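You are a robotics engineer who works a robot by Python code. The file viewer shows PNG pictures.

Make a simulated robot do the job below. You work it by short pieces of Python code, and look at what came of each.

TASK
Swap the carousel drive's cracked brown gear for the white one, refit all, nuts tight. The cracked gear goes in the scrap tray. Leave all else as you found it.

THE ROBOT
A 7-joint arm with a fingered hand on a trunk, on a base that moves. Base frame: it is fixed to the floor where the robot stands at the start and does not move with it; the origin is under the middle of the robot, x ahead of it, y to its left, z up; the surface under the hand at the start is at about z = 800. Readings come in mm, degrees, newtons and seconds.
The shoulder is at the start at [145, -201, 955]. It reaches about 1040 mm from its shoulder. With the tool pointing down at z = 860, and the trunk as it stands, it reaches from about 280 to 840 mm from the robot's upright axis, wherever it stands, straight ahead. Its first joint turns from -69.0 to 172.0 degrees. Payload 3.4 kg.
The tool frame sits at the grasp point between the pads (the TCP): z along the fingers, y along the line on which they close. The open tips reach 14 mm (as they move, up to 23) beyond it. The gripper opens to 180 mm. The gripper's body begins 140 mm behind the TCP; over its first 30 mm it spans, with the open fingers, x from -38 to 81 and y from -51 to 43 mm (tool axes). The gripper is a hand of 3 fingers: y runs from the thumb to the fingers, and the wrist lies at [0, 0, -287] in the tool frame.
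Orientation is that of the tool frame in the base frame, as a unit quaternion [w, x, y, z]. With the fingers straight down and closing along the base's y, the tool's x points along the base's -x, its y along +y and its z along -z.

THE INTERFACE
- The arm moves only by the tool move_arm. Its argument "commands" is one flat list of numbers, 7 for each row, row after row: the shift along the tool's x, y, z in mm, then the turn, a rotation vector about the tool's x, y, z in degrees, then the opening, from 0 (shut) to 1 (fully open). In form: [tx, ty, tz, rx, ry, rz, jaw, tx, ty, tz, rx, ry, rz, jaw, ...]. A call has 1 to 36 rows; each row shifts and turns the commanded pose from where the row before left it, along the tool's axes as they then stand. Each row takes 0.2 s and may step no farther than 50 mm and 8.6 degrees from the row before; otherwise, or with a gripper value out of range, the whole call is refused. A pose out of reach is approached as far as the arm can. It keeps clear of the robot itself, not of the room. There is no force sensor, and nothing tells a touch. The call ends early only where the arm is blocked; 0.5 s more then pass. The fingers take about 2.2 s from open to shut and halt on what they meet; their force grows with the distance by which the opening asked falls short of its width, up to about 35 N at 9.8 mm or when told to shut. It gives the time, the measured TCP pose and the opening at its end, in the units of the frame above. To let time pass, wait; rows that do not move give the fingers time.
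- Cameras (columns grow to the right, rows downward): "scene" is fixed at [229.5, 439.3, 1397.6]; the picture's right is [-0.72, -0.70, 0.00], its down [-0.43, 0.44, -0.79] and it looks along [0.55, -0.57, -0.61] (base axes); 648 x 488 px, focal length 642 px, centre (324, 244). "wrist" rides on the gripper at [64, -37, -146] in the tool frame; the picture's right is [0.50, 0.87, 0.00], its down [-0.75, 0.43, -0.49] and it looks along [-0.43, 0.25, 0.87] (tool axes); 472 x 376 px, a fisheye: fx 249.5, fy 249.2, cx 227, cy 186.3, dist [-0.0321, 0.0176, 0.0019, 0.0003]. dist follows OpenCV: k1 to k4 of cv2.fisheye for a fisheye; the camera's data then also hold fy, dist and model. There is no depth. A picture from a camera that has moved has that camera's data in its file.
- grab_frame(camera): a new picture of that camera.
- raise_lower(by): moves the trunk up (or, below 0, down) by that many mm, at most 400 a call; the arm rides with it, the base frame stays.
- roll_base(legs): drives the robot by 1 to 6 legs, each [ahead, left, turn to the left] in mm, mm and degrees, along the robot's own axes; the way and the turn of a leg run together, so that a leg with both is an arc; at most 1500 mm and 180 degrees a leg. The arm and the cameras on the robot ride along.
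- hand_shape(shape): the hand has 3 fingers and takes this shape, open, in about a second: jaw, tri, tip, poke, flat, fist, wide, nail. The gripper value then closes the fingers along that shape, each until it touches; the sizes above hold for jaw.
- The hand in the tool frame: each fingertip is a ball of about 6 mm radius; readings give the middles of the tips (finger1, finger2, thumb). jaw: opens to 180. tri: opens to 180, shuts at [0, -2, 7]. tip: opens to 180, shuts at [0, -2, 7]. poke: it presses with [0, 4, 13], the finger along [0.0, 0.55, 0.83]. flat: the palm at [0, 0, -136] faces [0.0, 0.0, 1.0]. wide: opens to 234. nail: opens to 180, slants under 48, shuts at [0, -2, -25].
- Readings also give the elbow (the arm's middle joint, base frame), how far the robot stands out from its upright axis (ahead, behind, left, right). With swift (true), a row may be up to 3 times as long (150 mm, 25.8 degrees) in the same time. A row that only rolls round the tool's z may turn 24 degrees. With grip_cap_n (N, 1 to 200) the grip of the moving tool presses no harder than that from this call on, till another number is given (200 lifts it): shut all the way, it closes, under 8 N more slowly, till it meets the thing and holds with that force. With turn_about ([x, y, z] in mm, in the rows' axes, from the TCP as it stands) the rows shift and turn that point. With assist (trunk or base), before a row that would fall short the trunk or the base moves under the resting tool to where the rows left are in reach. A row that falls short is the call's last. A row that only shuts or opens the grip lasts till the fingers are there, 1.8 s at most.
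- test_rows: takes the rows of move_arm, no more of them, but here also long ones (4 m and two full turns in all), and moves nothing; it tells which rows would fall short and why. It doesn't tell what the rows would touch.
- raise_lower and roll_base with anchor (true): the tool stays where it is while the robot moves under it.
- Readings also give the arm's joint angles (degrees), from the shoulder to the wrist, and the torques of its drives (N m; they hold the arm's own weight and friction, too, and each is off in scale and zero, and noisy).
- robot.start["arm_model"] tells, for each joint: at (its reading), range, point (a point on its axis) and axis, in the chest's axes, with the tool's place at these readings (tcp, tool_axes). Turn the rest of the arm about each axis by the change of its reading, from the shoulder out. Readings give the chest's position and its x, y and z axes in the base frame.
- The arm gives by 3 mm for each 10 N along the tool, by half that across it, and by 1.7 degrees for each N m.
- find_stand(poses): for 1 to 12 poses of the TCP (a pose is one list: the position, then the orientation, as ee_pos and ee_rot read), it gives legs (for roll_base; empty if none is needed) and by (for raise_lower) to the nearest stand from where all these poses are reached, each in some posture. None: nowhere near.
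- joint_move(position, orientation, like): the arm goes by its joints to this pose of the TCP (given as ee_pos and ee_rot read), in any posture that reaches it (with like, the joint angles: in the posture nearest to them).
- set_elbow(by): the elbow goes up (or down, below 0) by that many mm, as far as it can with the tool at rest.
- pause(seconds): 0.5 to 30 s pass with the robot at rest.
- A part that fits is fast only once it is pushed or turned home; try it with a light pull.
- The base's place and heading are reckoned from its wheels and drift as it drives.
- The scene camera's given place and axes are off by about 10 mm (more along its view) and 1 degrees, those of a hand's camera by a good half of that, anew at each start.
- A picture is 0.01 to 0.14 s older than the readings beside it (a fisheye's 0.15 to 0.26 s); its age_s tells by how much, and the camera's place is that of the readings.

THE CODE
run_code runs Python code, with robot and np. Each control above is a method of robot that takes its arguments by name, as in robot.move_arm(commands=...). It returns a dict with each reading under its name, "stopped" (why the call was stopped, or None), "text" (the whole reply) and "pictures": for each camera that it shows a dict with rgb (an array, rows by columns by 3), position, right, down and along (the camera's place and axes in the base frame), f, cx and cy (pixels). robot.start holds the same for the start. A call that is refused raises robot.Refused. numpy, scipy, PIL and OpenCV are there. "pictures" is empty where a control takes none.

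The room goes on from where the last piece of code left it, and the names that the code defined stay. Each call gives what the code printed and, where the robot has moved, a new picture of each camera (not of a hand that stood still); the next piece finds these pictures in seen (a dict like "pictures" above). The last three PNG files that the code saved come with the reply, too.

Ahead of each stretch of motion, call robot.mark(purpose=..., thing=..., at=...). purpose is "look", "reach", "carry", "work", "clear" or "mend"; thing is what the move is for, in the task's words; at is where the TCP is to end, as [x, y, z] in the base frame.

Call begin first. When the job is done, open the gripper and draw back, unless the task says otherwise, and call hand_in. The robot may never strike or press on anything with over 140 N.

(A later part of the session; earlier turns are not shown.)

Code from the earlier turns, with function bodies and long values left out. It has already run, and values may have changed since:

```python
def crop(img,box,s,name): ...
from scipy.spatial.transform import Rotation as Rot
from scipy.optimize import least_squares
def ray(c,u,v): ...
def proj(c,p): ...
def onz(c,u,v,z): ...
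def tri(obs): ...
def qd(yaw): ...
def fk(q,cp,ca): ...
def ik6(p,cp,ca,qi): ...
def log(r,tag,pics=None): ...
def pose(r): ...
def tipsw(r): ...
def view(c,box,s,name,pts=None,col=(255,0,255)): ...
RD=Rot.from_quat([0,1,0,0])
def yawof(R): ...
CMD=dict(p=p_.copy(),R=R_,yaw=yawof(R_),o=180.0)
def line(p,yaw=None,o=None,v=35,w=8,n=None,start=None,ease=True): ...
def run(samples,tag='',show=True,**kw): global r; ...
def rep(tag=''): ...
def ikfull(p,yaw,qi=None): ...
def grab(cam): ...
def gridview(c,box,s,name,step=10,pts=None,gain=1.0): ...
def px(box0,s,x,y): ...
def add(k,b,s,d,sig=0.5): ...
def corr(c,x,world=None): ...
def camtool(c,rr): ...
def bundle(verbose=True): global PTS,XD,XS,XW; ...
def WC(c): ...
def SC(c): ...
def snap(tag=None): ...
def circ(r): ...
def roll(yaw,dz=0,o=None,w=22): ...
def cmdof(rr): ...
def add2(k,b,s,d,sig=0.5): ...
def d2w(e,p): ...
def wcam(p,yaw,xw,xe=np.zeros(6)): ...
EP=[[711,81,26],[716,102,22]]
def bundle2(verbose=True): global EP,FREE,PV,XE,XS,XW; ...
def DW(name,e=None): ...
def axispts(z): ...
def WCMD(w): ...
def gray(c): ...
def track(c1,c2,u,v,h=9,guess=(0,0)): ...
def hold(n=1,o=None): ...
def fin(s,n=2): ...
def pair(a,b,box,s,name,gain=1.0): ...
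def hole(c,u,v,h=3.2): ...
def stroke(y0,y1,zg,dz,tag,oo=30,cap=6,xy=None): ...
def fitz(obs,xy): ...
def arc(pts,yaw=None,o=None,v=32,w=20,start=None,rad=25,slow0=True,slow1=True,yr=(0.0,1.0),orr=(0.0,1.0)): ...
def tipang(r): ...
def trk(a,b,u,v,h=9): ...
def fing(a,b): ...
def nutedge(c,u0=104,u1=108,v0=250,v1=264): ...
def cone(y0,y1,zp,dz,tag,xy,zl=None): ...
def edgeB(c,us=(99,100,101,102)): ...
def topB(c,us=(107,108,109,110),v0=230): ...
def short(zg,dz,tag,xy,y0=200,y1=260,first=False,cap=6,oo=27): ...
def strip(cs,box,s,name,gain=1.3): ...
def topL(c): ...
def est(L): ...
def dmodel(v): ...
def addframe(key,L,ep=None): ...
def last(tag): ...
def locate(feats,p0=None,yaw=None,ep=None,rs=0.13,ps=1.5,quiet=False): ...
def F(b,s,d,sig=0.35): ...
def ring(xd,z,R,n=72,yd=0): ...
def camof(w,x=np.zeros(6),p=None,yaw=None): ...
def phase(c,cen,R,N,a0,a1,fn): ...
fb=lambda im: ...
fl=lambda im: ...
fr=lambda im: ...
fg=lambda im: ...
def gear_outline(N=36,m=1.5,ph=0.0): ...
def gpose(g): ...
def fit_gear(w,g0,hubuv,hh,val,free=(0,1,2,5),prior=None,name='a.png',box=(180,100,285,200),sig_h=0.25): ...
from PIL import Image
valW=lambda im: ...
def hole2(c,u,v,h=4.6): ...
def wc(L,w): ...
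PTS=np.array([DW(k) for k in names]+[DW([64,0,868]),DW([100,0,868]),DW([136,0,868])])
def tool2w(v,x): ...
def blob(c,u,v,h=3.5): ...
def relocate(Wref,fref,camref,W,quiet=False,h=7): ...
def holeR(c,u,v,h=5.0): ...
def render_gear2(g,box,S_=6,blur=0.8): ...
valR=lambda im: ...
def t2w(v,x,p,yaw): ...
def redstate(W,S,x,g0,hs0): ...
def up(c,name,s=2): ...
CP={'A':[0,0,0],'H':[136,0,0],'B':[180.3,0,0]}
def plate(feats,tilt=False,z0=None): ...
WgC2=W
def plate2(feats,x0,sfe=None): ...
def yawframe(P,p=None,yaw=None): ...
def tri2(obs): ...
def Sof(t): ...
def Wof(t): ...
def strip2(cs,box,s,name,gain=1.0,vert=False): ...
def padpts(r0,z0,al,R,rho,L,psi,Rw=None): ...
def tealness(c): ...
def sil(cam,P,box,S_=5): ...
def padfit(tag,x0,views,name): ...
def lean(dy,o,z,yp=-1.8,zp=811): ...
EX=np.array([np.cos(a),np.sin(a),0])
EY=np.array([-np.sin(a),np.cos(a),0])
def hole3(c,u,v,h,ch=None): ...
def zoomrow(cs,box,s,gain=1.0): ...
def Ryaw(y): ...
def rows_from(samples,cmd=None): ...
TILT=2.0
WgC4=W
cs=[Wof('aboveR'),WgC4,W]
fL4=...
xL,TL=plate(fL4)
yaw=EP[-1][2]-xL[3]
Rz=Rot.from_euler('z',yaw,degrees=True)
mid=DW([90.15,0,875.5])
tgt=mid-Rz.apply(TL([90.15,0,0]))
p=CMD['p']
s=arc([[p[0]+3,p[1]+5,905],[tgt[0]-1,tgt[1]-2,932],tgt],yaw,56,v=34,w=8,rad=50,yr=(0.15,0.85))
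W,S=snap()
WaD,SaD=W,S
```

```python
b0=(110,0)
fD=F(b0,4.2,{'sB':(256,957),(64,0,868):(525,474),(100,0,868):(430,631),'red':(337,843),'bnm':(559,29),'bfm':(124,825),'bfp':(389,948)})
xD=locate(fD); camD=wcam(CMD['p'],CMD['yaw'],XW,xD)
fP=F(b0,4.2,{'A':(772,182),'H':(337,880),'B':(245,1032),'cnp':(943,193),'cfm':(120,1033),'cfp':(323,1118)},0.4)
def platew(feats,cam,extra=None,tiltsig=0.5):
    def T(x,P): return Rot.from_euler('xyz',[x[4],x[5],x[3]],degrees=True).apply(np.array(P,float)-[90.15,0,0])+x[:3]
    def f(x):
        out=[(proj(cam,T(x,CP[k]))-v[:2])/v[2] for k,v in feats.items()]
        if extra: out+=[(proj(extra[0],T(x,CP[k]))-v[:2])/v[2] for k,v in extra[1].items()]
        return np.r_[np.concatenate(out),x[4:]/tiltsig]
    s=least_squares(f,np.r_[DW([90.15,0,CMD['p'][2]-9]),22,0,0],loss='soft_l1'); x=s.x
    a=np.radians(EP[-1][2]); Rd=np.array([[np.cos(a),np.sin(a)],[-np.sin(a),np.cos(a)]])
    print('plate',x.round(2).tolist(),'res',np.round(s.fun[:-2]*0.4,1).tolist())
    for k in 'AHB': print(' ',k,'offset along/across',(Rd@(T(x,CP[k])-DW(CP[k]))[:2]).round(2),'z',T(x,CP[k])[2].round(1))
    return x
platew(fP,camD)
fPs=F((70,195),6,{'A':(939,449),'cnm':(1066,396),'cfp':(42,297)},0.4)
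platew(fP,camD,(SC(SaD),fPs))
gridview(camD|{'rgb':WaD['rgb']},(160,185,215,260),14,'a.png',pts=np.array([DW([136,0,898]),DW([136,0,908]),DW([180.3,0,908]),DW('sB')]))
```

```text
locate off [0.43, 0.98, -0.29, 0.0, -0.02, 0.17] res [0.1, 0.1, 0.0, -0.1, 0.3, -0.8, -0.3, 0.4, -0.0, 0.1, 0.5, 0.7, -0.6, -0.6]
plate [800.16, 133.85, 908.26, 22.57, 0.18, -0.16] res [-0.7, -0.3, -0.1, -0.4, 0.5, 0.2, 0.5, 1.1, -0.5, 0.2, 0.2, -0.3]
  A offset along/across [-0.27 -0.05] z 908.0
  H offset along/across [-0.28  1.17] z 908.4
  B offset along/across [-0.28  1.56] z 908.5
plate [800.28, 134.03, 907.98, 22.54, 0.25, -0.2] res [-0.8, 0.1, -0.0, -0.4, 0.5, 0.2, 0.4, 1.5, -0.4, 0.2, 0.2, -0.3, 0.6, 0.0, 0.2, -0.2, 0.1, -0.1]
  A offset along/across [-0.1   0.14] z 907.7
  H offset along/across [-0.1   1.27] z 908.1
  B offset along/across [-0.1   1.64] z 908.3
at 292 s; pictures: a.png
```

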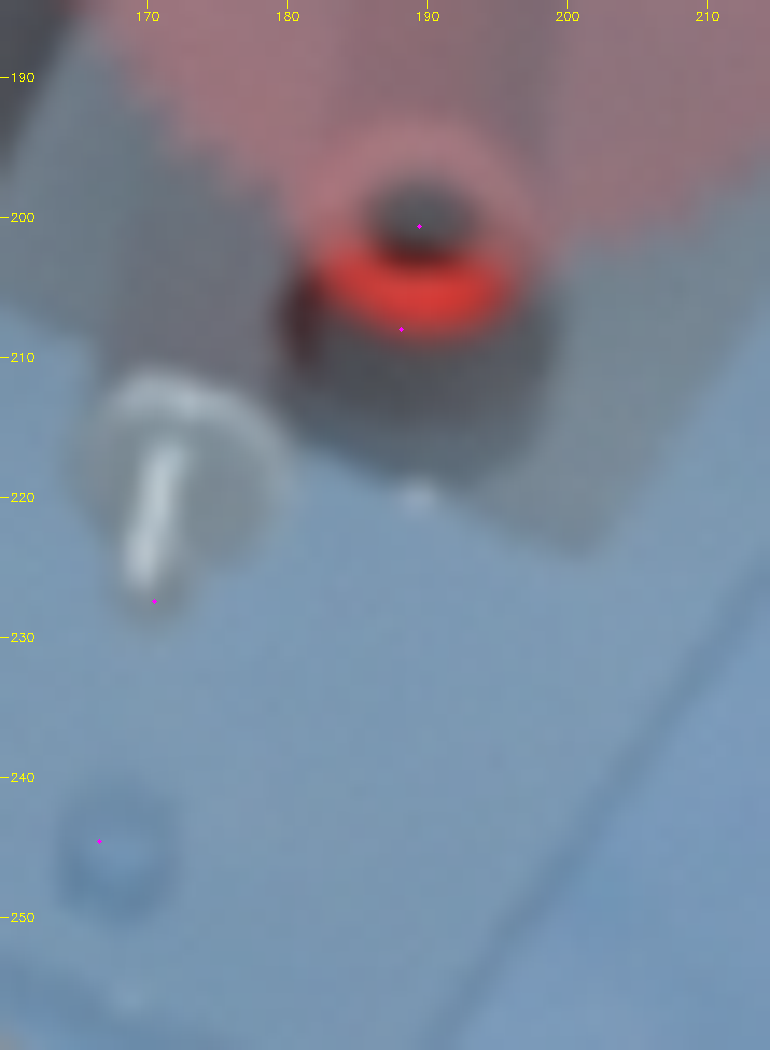

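```python
a=np.radians(EP[-1][2]); DX=np.array([np.cos(a),np.sin(a),0]); DY=np.array([-np.sin(a),np.cos(a),0])
p=CMD['p']+DX*0.1+DY*(-0.85); yaw=CMD['yaw']-0.55
robot.mark(purpose='work',thing='cover',at=[p[0],p[1],884.5])
s=[(p+[0,0,-1.5],yaw,56),(p+[0,0,-3.5],yaw,56)]
s+=line([p[0],p[1],901],yaw,56,n=5,ease=False,start=s[-1])
run(fin(s,2),'overStuds')
W,S=snap(); WoS,SoS=W,S
gridview(WCMD(W),(110,0,360,280),4.2,'a.png',pts=PTS)
gridview(SC(S),(70,205,270,335),6,'b.png',gain=1.1)
```

```text
overStuds t=293.7 pos=[795.7 141.3 901.7] err=[-1.04  0.19  0.72] yaw=21.4/21.5 tilt=[-0.72, 1.96] open=58.5 j=[103.9, 28.1, -79.1, 68.3, -90.4, 101.7, 108.9]
   tq=[25.14, 0.01, 7.51, -0.45, 0.46, 0.23, -0.03] tips=[[25.5, 18.1, 5.7], [-25.3, 18.5, 5.8], [0.5, -38.6, 7.1]]
at 294 s; pictures: scene, wrist, a.png, b.png
```

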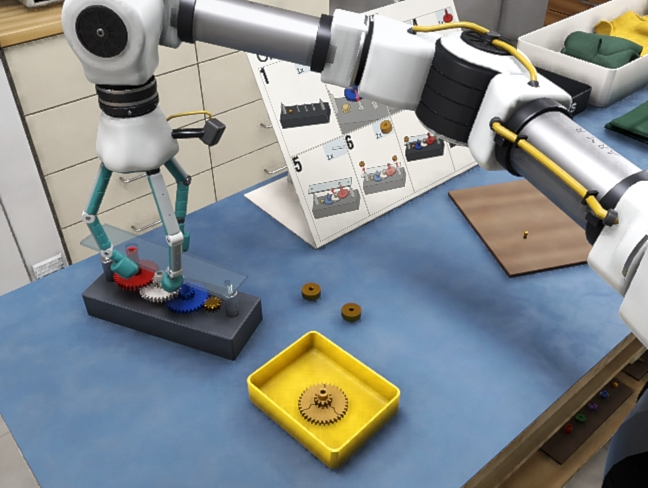

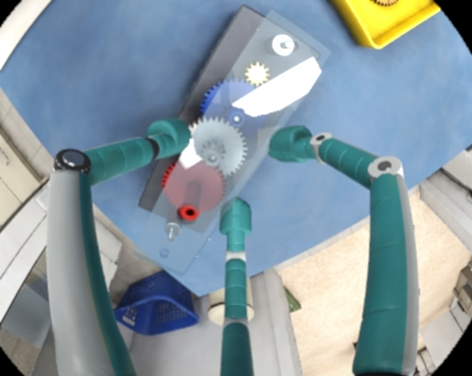

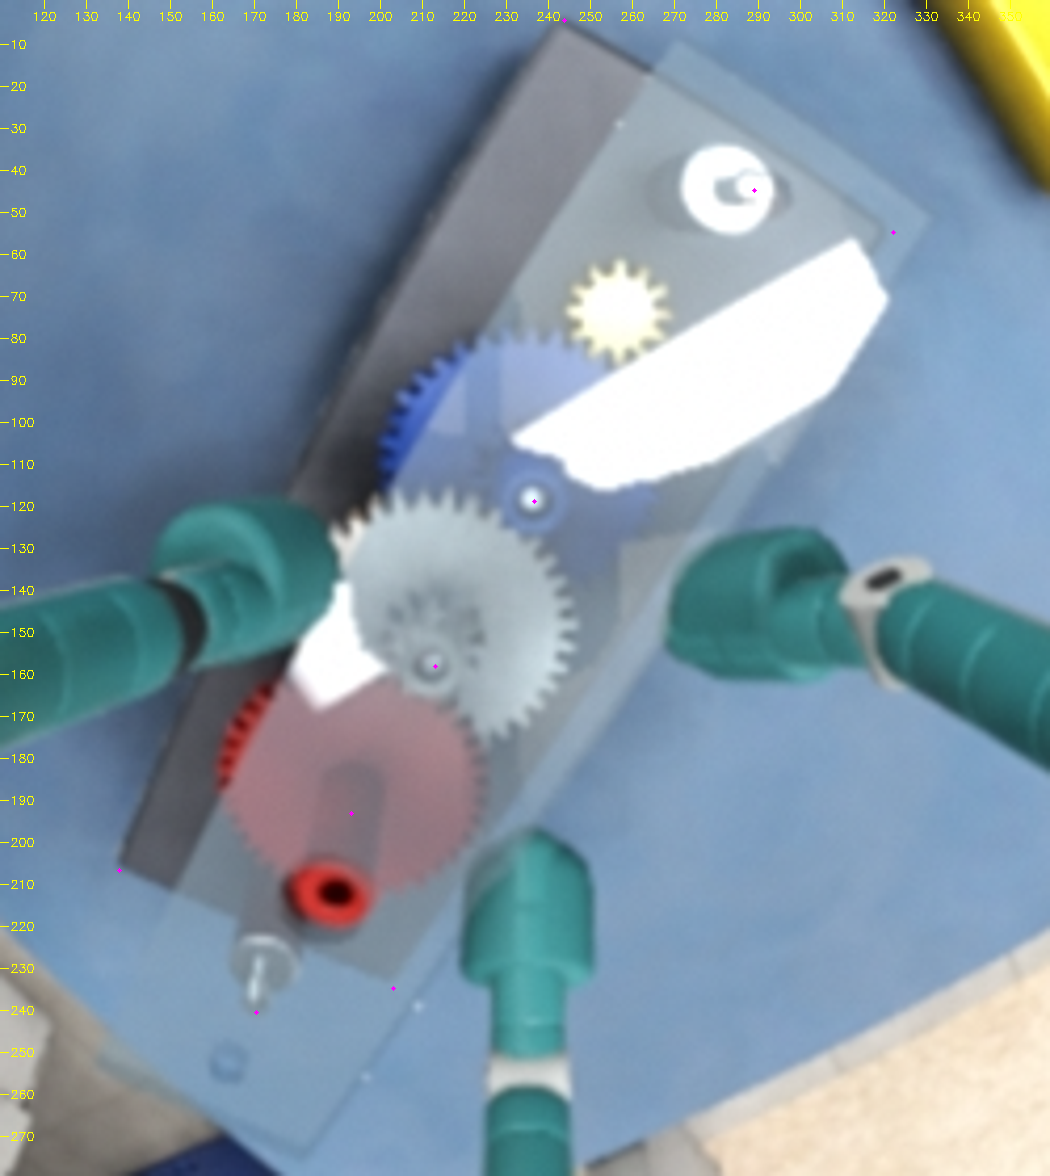

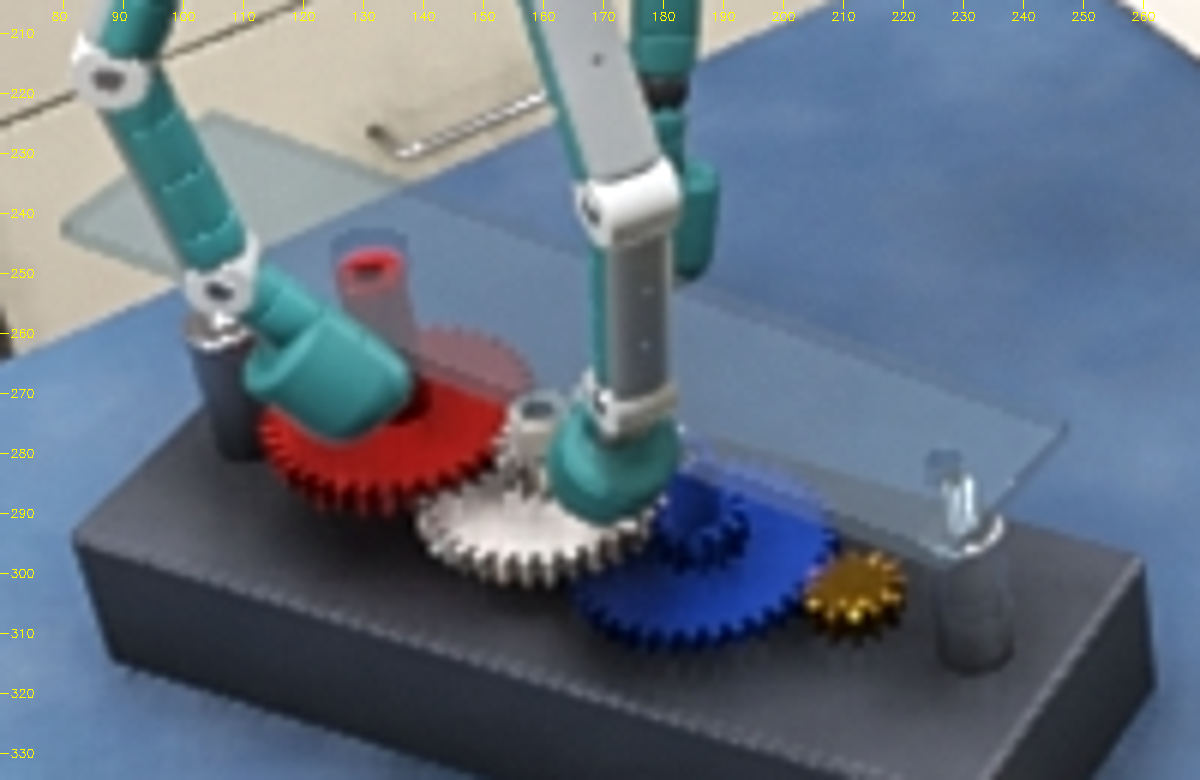

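```python
cW=WCMD(WoS)
gridview(cW,(165,192,215,262),14,'a.png')
gridview(cW,(262,22,312,66),16,'b.png',gain=0.9)
strip2([SaD,SoS],(115,232,147,262),22,'c.png',1.2)
```

```text
at 294 s; pictures: a.png, b.png, c.png
```

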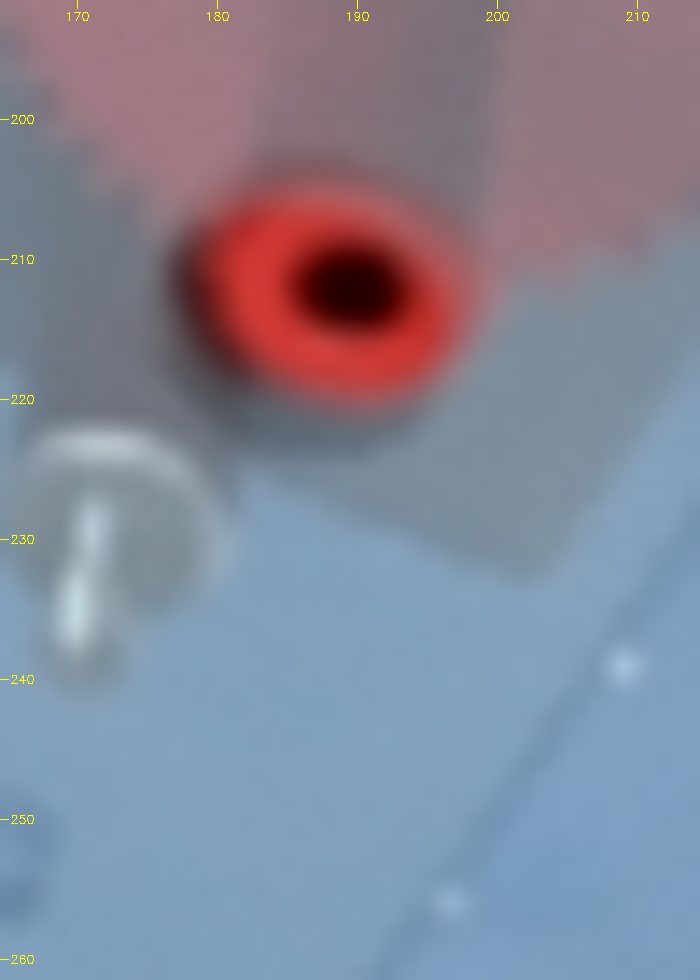

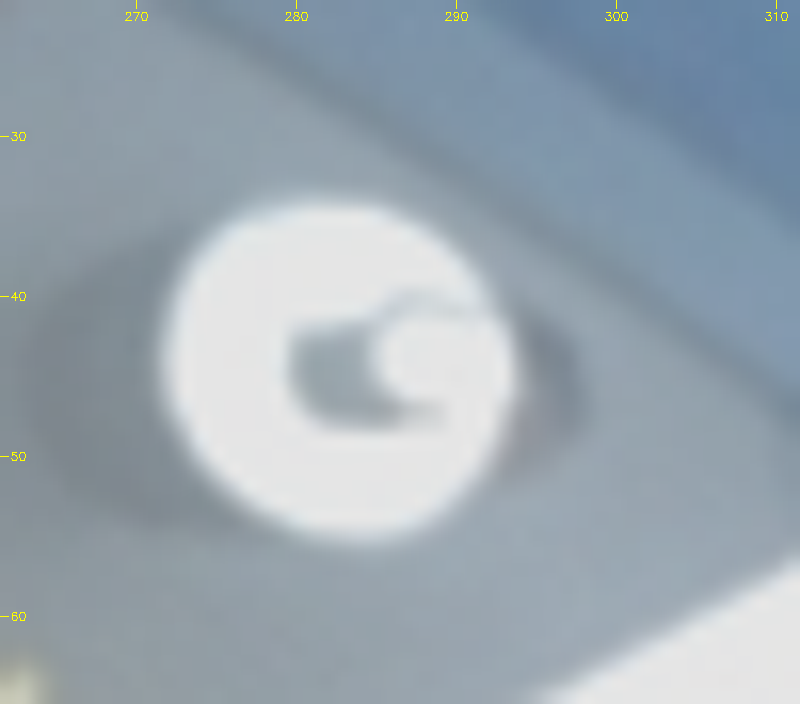

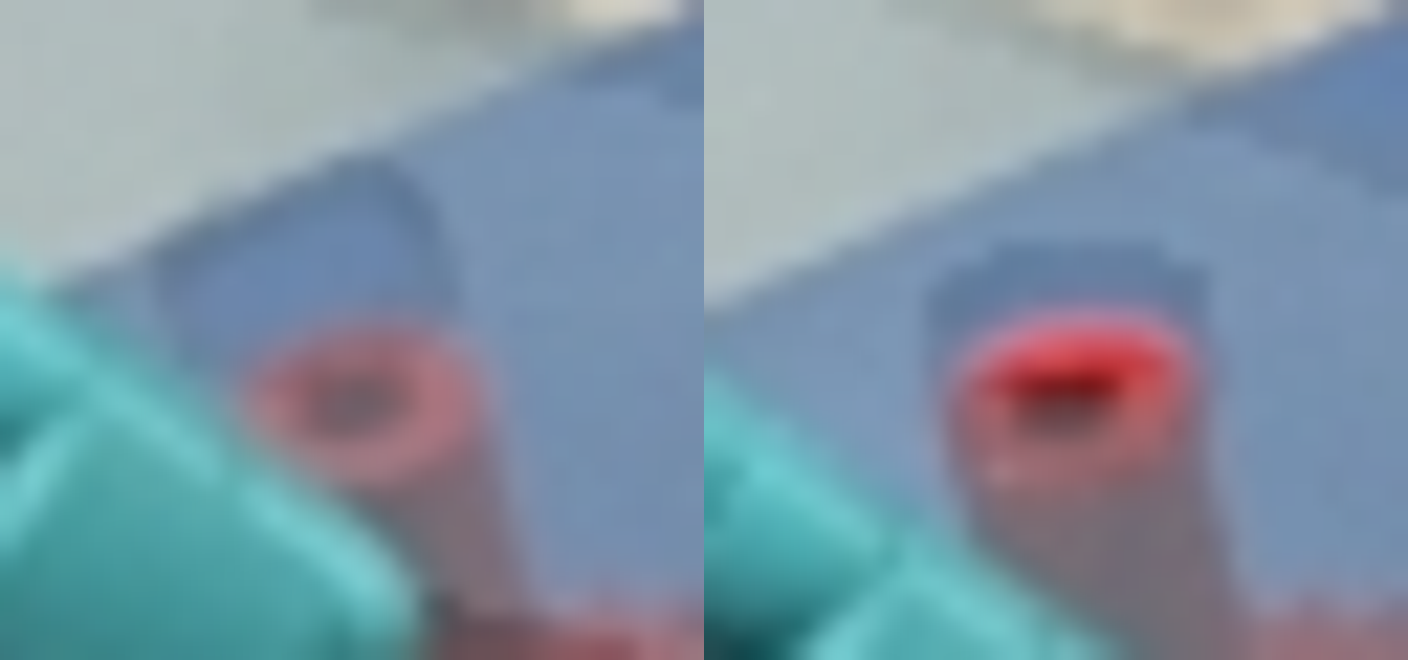

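```python
b0=(110,0)
fD2=F(b0,4.2,{(64,0,868):(533,498),(100,0,868):(431,667),'bnm':(563,17),'bfm':(117,864),'bfp':(391,981)})
fD2.update(F((165,192),14,{'red':(350,290),'sB':(80,655)})); fD2.update(F((262,22),16,{'sA':(425,352)}))
x2=locate(fD2); cam2=wcam(CMD['p'],CMD['yaw'],XW,x2)
fP2=F(b0,4.2,{'B':(228,1061),'cnp':(934,217),'cnm':(680,39),'cfm':(95,1057),'cfp':(303,1160)},0.5)
fP2.update(F((165,192),14,{'H':(311,331)},0.3)); fP2.update(F((262,22),16,{'A':(495,390)},0.3))
fPs2=F((70,205),6,{'A':(944,460),'cnm':(1069,420),'cfp':(60,227),'cfm':(215,109)},0.5)
xp2=platew(fP2,cam2,None,10)
xp2=platew(fP2,cam2,(SC(SoS),fPs2),10)
for k in ('sA','red','sB'):
    P=onz(cam2,*fD2[k][:2],DW(k)[2])-DW(k); print(k,P@DX,P@DY)
cs=[WaD,WoS]
Image.fromarray(np.vstack([zoomrow(cs,(255,115,304,165),8),zoomrow(cs,(205,185,254,230),8),zoomrow(cs,(160,113,209,158),8)])).save('b.png')
```

```text
locate off [0.19, 0.76, 1.43, 0.07, -0.05, 0.07] res [-0.2, -0.7, 0.7, -1.8, -0.2, 0.2, 0.3, -0.0, 0.0, 0.2, -0.3, 0.1, -0.2, 0.4, 0.2, 0.2]
plate [801.38, 133.14, 896.34, 20.48, 5.52, -4.7] res [-0.2, 0.5, 1.2, -0.2, 0.2, -0.4, 0.1, 0.2, 0.1, -0.0, -0.0, -2.0, -0.5, 0.8]
  A offset along/across [0.92 2.13] z 888.9
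  H offset along/across [ 0.41 -1.62] z 900.1
  B offset along/across [ 0.25 -2.84] z 903.7
plate [801.37, 132.97, 897.0, 20.54, 4.4, -4.49] res [-0.2, 0.7, 1.4, -0.4, 0.3, -1.0, -0.1, 0.6, 0.1, -0.1, -0.3, -1.6, -0.3, 0.3, -0.1, 0.3, -0.0, 0.1, -0.4, -0.0, -0.8, 0.9]
  A offset along/across [0.83 1.88] z 889.9
  H offset along/across [ 0.36 -1.72] z 900.6
  B offset along/across [ 0.21 -2.9 ] z 904.1
sA -0.036781824344366304 -0.1621438858926488
red -0.1986026806171941 0.1386358046083999
sB -0.5757063839681177 -0.07265702929419308
at 294 s; pictures: b.png
```

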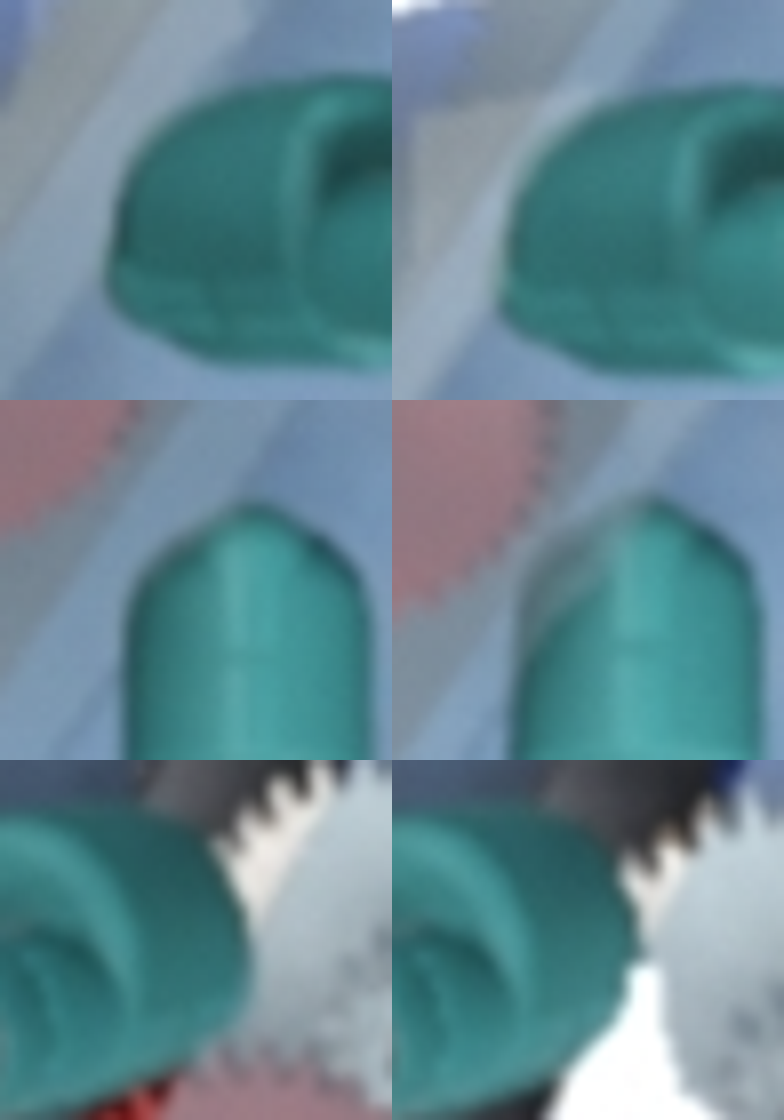

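```python
PITCH=0.0
def Ryaw(y): return Rot.from_euler('xyz',[TILT,PITCH,y],degrees=True)*RD
def rows_from(samples,cmd=None):
    c=dict(cmd or CMD); rows=[]
    for s in samples:
        p,y,o=s[:3]; Rt=s[3] if len(s)>3 else Ryaw(y)
        d=np.round(c['R'].inv().apply(np.array(p,float)-c['p']),1); rv=np.round(np.degrees((c['R'].inv()*Rt).as_rotvec()),1)
        rows.append([*d,*rv,float(np.clip(o/180,0,1))])
        c=dict(p=c['p']+c['R'].apply(d),R=c['R']*Rot.from_rotvec(np.radians(rv)),yaw=y,o=o)
    return rows,c
Rp=Rot.from_euler('xyz',[4.8,-4.8,20.5],degrees=True); Hnow=DW([136,0,901.3])+DX*0.4+DY*(-1.6)
Rw_=Rot.from_euler('z',EP[-1][2],degrees=True); dR=Rw_*Rp.inv(); Hnew=DW([136,0,904.6])
pa=CMD['p']+x2[:3]; pnew=Hnew+dR.apply(pa-Hnow)-[0.2,0.7,0.0]; Rn=dR*CMD['R']; e=(Rn*RD.inv()).as_euler('xyz',degrees=True); print(pa,pnew,e)
R0=CMD['R']; p1=CMD['p']+[0,0,4.0]
s=[(p1,CMD['yaw'],56,R0)]
for t in (0.25,0.5,0.75,1.0): s.append((p1+(pnew-p1)*t,CMD['yaw']+(e[2]-CMD['yaw'])*t,56,Rot.from_rotvec(dR.as_rotvec()*t)*R0))
TILT,PITCH=e[0],e[1]
robot.mark(purpose='mend',thing='cover',at=pnew.tolist())
run(fin(s,2),'levelC',grip_cap_n=4)
W,S=snap(); WlvC,SlvC=W,S
gridview(WCMD(W),(110,0,360,280),4.2,'a.png',pts=PTS)
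gridview(SC(S),(70,205,270,335),6,'b.png',gain=1.1)
gridview(WCMD(W),(160,192,215,262),14,'c.png')
```

```text
[796.93 141.87 902.41] [796.07 141.67 908.79] [-2.73  4.85 22.64]
levelC t=295.2 pos=[795.2 143.8 909.8] err=[-0.91  2.14  0.99] yaw=22.6/22.6 tilt=[-3.32, -4.4] open=59.3 j=[107.6, 23.1, -84.0, 63.0, -90.1, 105.8, 106.9]
   tq=[29.26, -0.13, 8.88, -0.32, 0.8, 0.23, -0.05] tips=[[27.1, 19.0, 6.1], [-26.1, 18.2, 6.0], [0.5, -38.6, 7.1]]
at 295 s; pictures: scene, wrist, a.png, b.png, c.png
```

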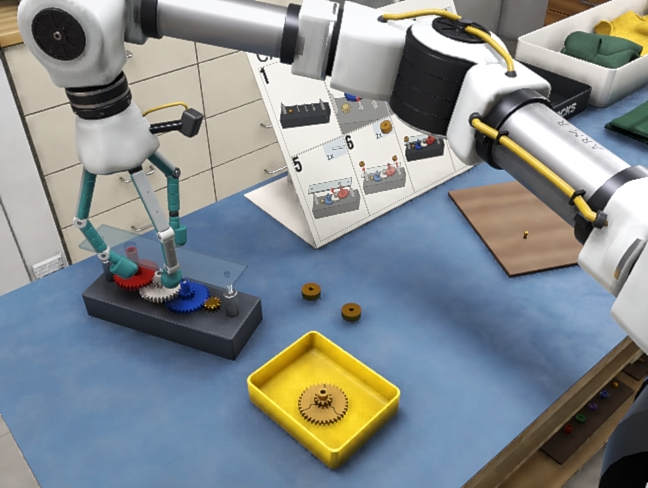

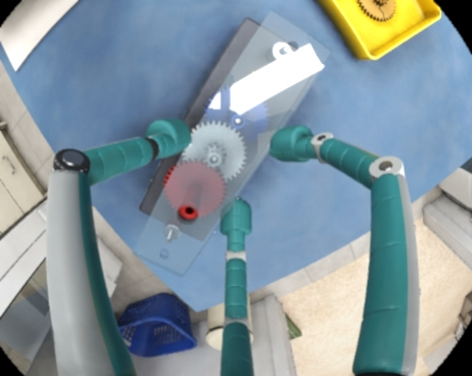

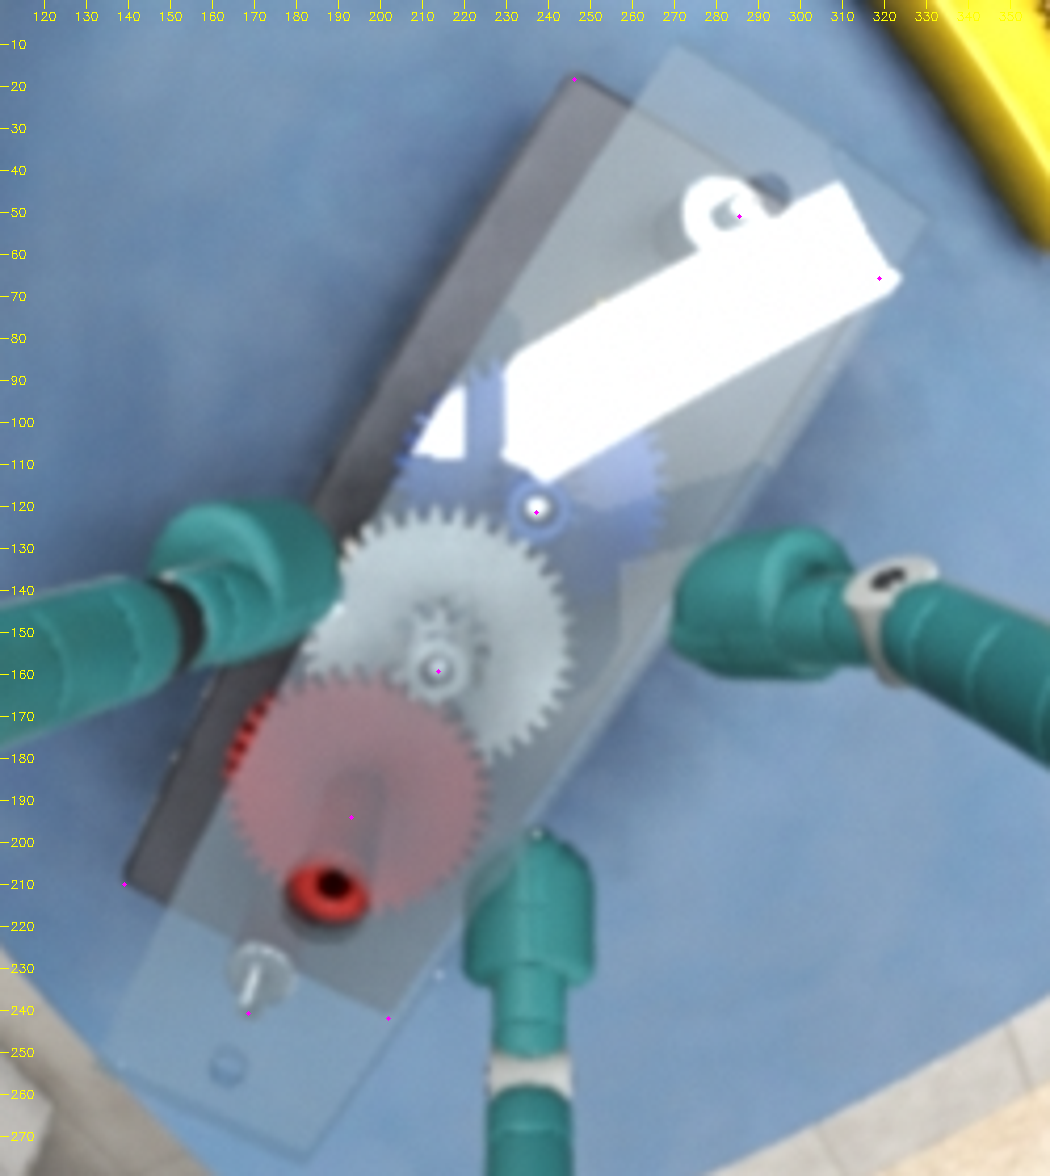

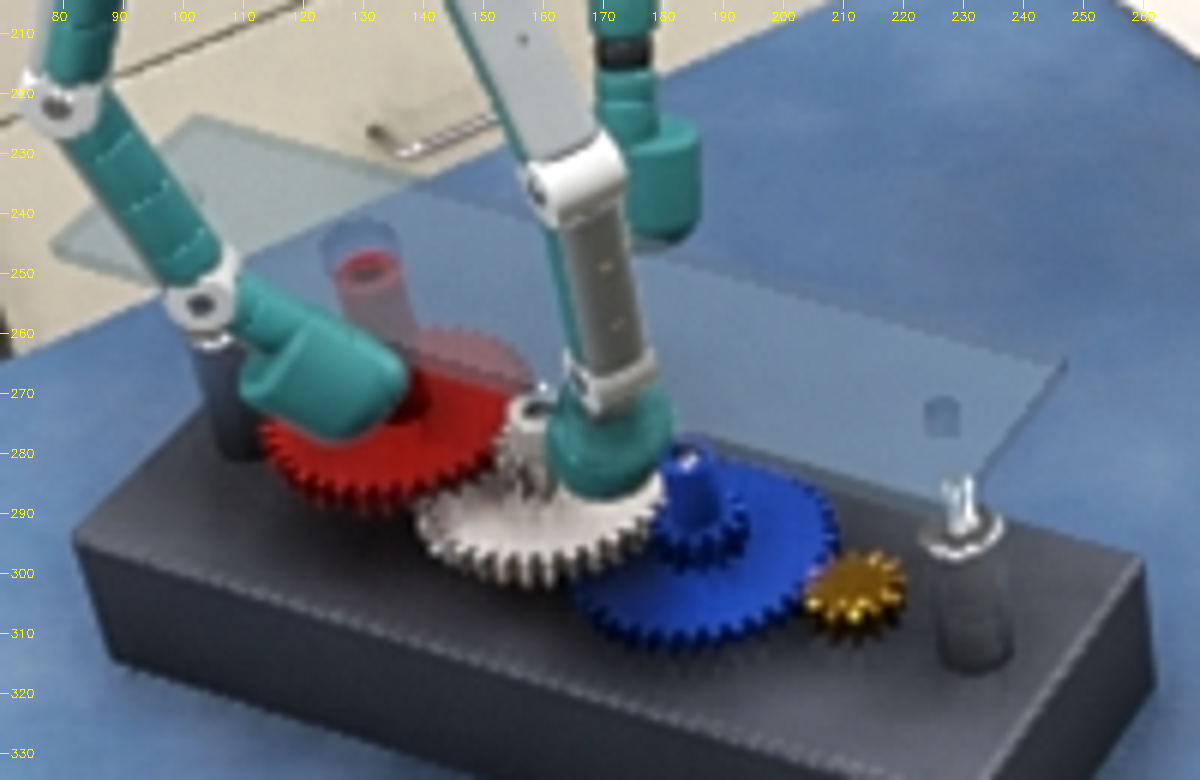

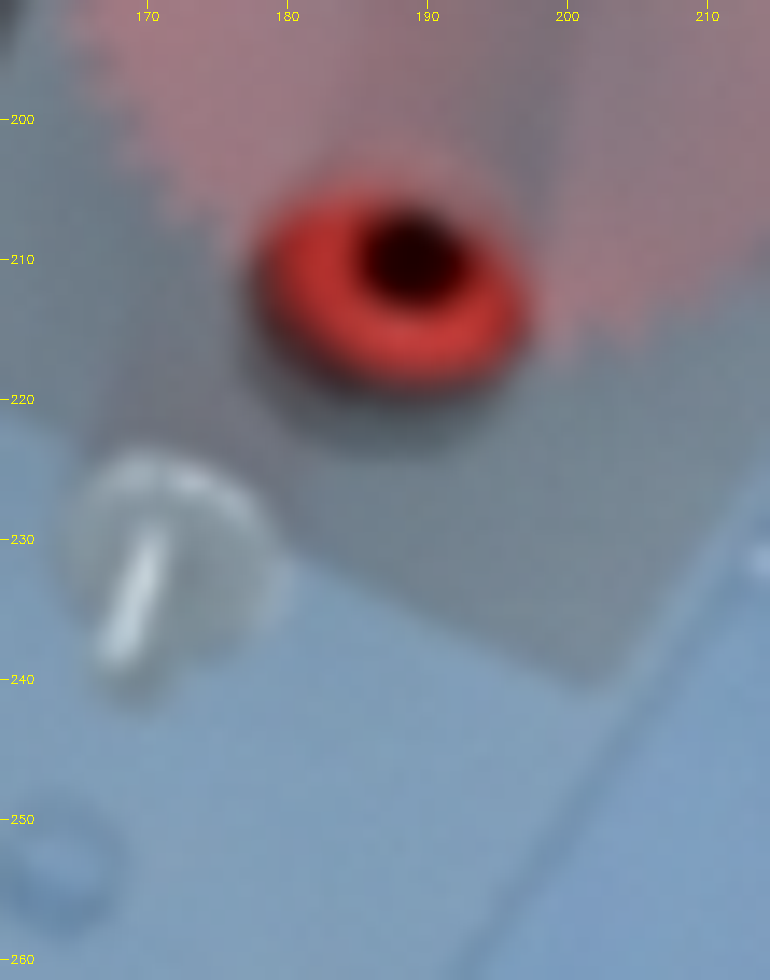

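```python
fD3=F(b0,4.2,{(64,0,868):(537,507),(100,0,868):(437,669),'bnm':(575,70),'bfm':(122,880),'sA':(740,211)})
fD3.update(F((160,192),14,{'red':(412,258),'sB':(131,678),'bfp':(603,700)}))
x3=locate(fD3); cam3=wcam(CMD['p'],CMD['yaw'],XW,x3)
fP3=F(b0,4.2,{'A':(768,194),'cnp':(930,214),'cnm':(675,43),'cfm':(95,1061),'cfp':(302,1164)},0.5)
fP3.update(F((160,192),14,{'H':(386,329),'B':(57,872)},0.3))
fPs3=F((70,205),6,{'A':(941,410),'H':(359,240),'cnm':(1070,357),'cfp':(48,246),'cfm':(199,112)},0.4)
xp3=platew(fP3,cam3,None,10)
xp3=platew(fP3,cam3,(SC(SlvC),fPs3),10)
for k in ('sA','red','sB'):
    P=onz(cam3,*fD3[k][:2],DW(k)[2])-DW(k); print(k,P@DX,P@DY)
def rim(xp,k,rad,dz,n=20):
    a=np.linspace(0,2*np.pi,n,endpoint=False); return Rot.from_euler('xyz',[xp[4],xp[5],xp[3]],degrees=True).apply(np.array(CP[k],float)-[90.15,0,-dz]+np.c_[rad*np.cos(a),rad*np.sin(a),0*a])+xp[:3]
a=np.linspace(0,2*np.pi,12,endpoint=False); hubrim=DW('red')+np.c_[7*np.cos(a),7*np.sin(a),0*a]
gridview(cam3|{'rgb':WlvC['rgb']},(170,195,205,230),22,'a.png',pts=np.vstack([rim(xp3,'H',8,0,40),hubrim]))
gridview(SC(SlvC),(115,232,147,262),24,'b.png',pts=np.vstack([rim(xp3,'H',8,0,40),hubrim]),gain=1.2)
gridview(cam3|{'rgb':WlvC['rgb']},(268,30,308,66),20,'c.png',pts=np.vstack([rim(xp3,'A',4,0,20),DW('sA'),DW('pA')]),gain=0.9)
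```

```text
locate off [0.81, 0.64, -0.32, 0.05, -0.02, -0.07] res [-0.0, 0.0, 0.5, -0.5, -0.0, 1.0, 0.5, 0.2, 0.1, -0.2, -0.3, 0.1, -0.1, 0.2, -0.4, -0.3]
plate [801.16, 132.94, 902.62, 22.04, 1.28, -1.08] res [-1.3, 0.6, 0.6, 0.2, 0.1, -0.4, 0.0, 0.3, 0.4, 0.4, -0.3, -1.6, 0.1, -0.0]
  A offset along/across [ 0.32 -0.42] z 900.9
  H offset along/across [ 0.3  -0.47] z 903.5
  B offset along/across [ 0.29 -0.49] z 904.3
plate [801.37, 133.05, 903.02, 22.06, 0.02, -0.85] res [-1.2, 0.7, 0.6, 0.4, 0.2, -0.7, -0.1, 0.8, 0.4, 0.2, -0.5, -1.1, -0.0, 0.3, 0.5, -0.0, 0.6, 1.1, -0.2, -0.1, 0.5, -0.2, -0.5, 1.0]
  A offset along/across [ 0.55 -0.44] z 901.7
  H offset along/across [ 0.54 -0.43] z 903.7
  B offset along/across [ 0.53 -0.43] z 904.4
sA 0.15766387508906884 0.03425341559523181
red -0.2148356397682765 0.14793447526457698
sB -0.2182292267744141 0.017090097968446565
at 295 s; pictures: a.png, b.png, c.png
```

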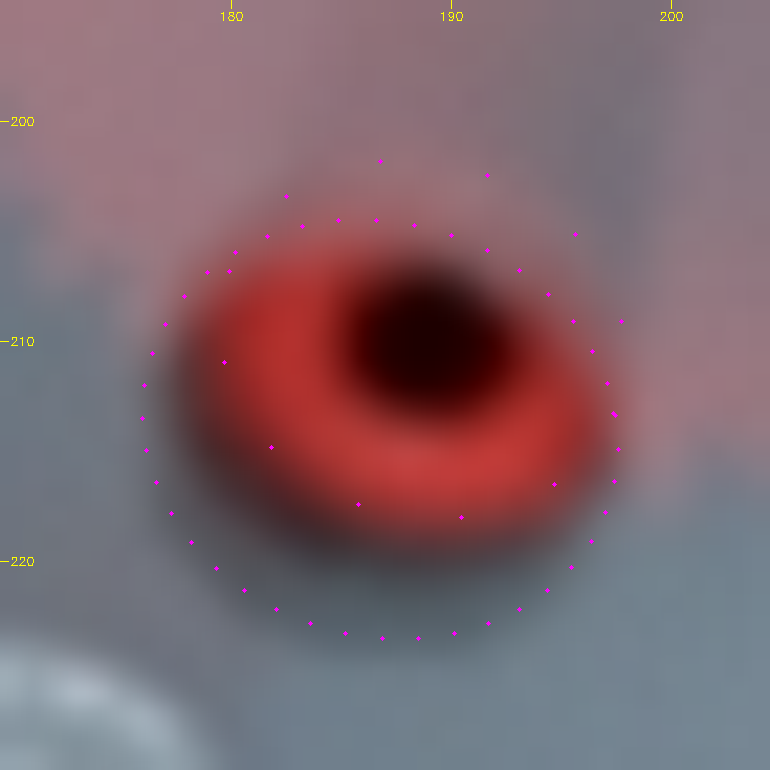

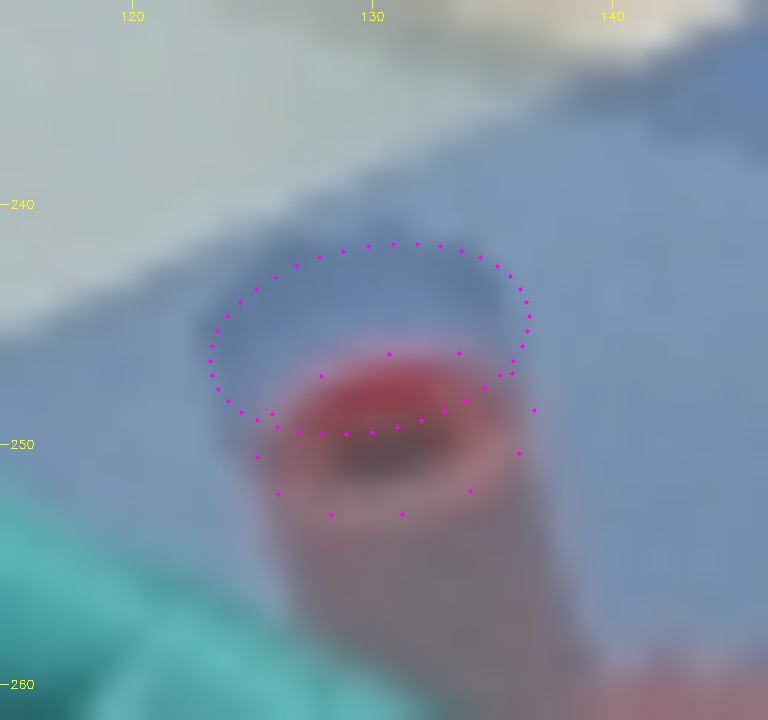

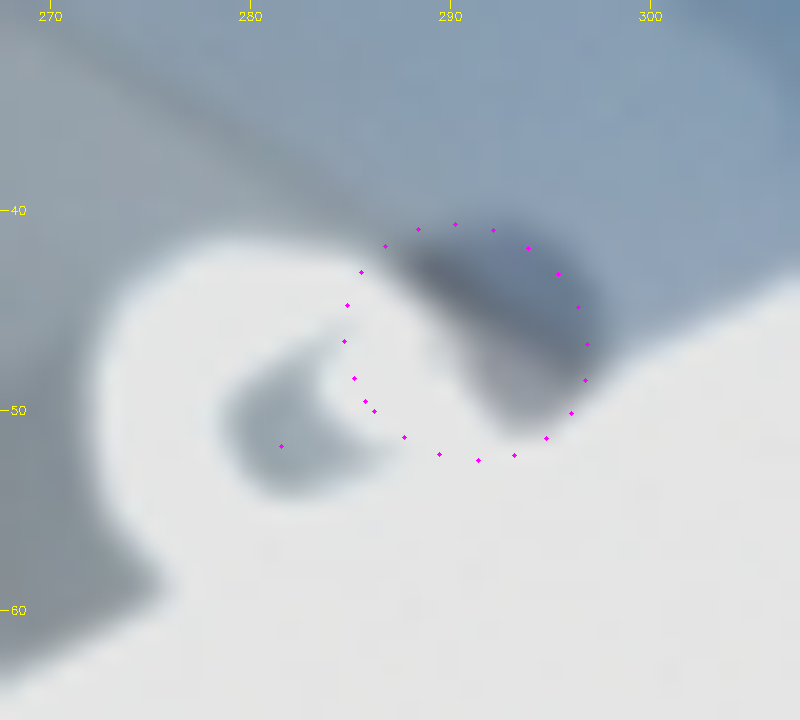

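```python
p=CMD['p']+DX*(-0.7)+DY*0.55+[0,0,-0.3]
robot.mark(purpose='work',thing='cover',at=[p[0],p[1],882])
run(fin([(p,CMD['yaw']+0.1,56)],3),'nudgeC')
W,S=snap()
strip2([WlvC,W],(170,195,205,230),18,'a.png')
strip2([SlvC,S],(115,232,147,262),20,'b.png',1.2)
strip2([WlvC,W],(268,30,308,66),16,'c.png',0.9)
print('hub',trk(WlvC,W,189,210,4),'blue',trk(WlvC,W,237.4,120.2,5),'stud B',trk(WlvC,W,170.5,233,7),'hole B',trk(WlvC,W,163.6,253.8,6),'post A',trk(WlvC,W,278,50,7))
```

```text
nudgeC t=296.3 pos=[794.1 143.  908.1] err=[-1.11  1.08 -0.44] yaw=22.6/22.7 tilt=[-3.32, -4.4] open=59.3 j=[107.5, 23.3, -84.0, 63.4, -90.1, 105.7, 107.1]
   tq=[29.3, 0.32, 9.4, -0.14, 0.95, 0.22, -0.03] tips=[[27.1, 19.0, 6.1], [-26.1, 18.2, 6.0], [0.5, -38.6, 7.1]]
hub [-2.4, -0.11] blue [-1.67, -0.29] stud B [-2.17, 0.04] hole B [-0.12, 0.28] post A [-1.37, -0.53]
at 296 s; pictures: scene, wrist, a.png, b.png, c.png
```

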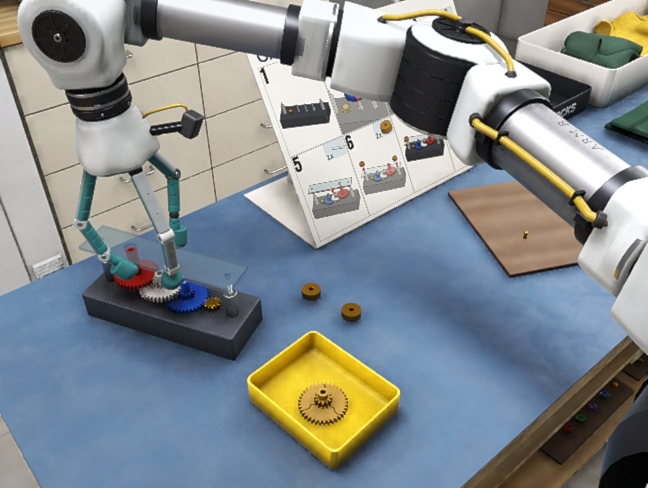

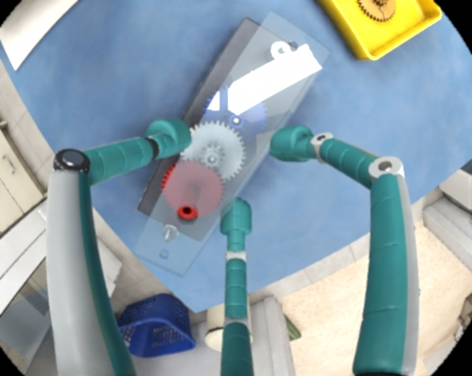

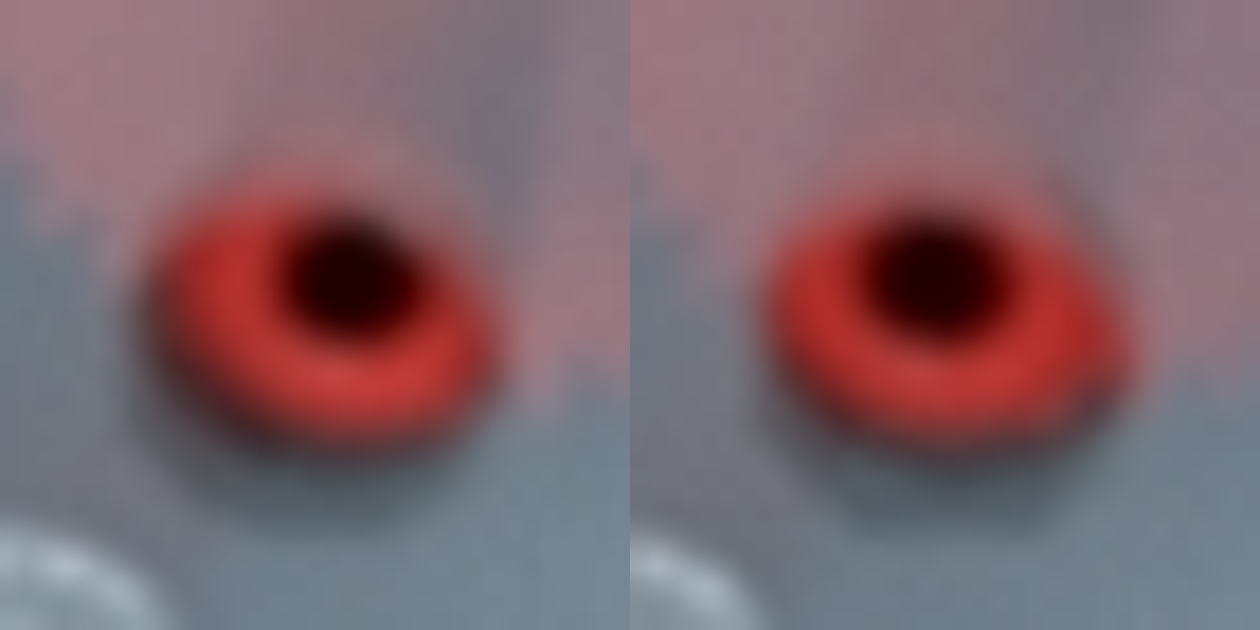

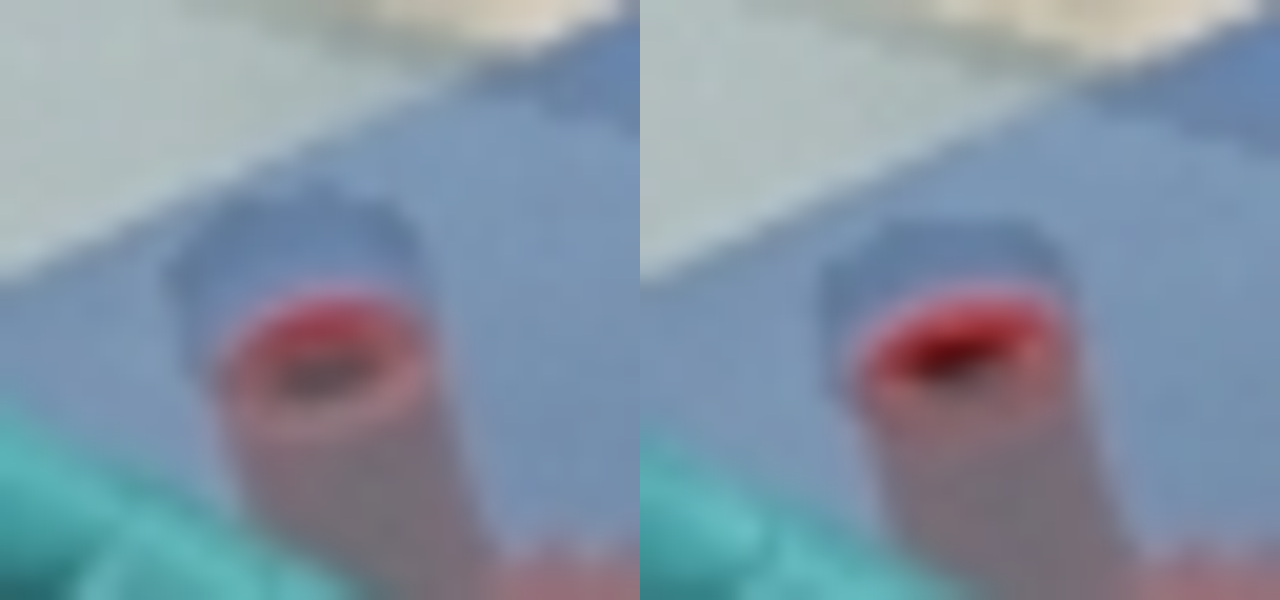

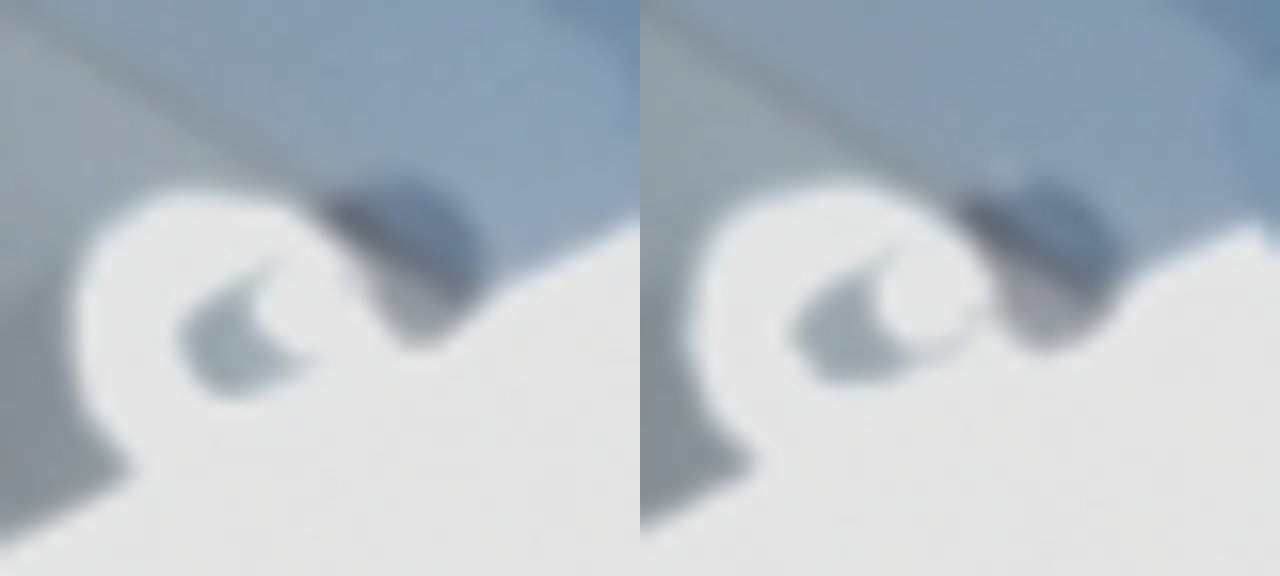

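```python
Wp,Sp=W,S
p=CMD['p']+DX*0.15+DY*(-0.4)
s=[(p,CMD['yaw'],56),(p+[0,0,-1.2],CMD['yaw'],56),(p+[0,0,-2.6],CMD['yaw'],56)]
run(fin(s,3),'onHub')
W,S=snap()
strip2([Wp,W],(170,195,205,230),18,'a.png')
strip2([Sp,S],(115,232,147,262),20,'b.png',1.2)
strip2([Wp,W],(130,0,345,290),3.4,'c.png',1.0)
print('hub',trk(Wp,W,186.5,210,4),'blue',trk(Wp,W,235.8,120,5),'stud B',trk(Wp,W,168.5,233,7),'hole B',trk(Wp,W,163.6,254,6),'post A',trk(Wp,W,277,49.5,7))
```

```text
onHub t=297.5 pos=[794.3 142.2 906.1] err=[-1.24  0.6   0.17] yaw=22.7/22.7 tilt=[-3.4, -4.54] open=59.3 j=[107.4, 23.3, -84.0, 63.3, -90.2, 105.6, 107.0]
   tq=[28.69, 0.46, 9.28, -0.51, 0.91, 0.16, 0.0] tips=[[27.1, 19.0, 6.1], [-26.1, 18.2, 6.0], [0.5, -38.6, 7.1]]
hub [1.33, 1.42] blue [1.43, 1.16] stud B [1.01, 1.28] hole B [-0.1, -0.05] post A [1.32, 0.81]
at 298 s; pictures: scene, wrist, a.png, b.png, c.png
```

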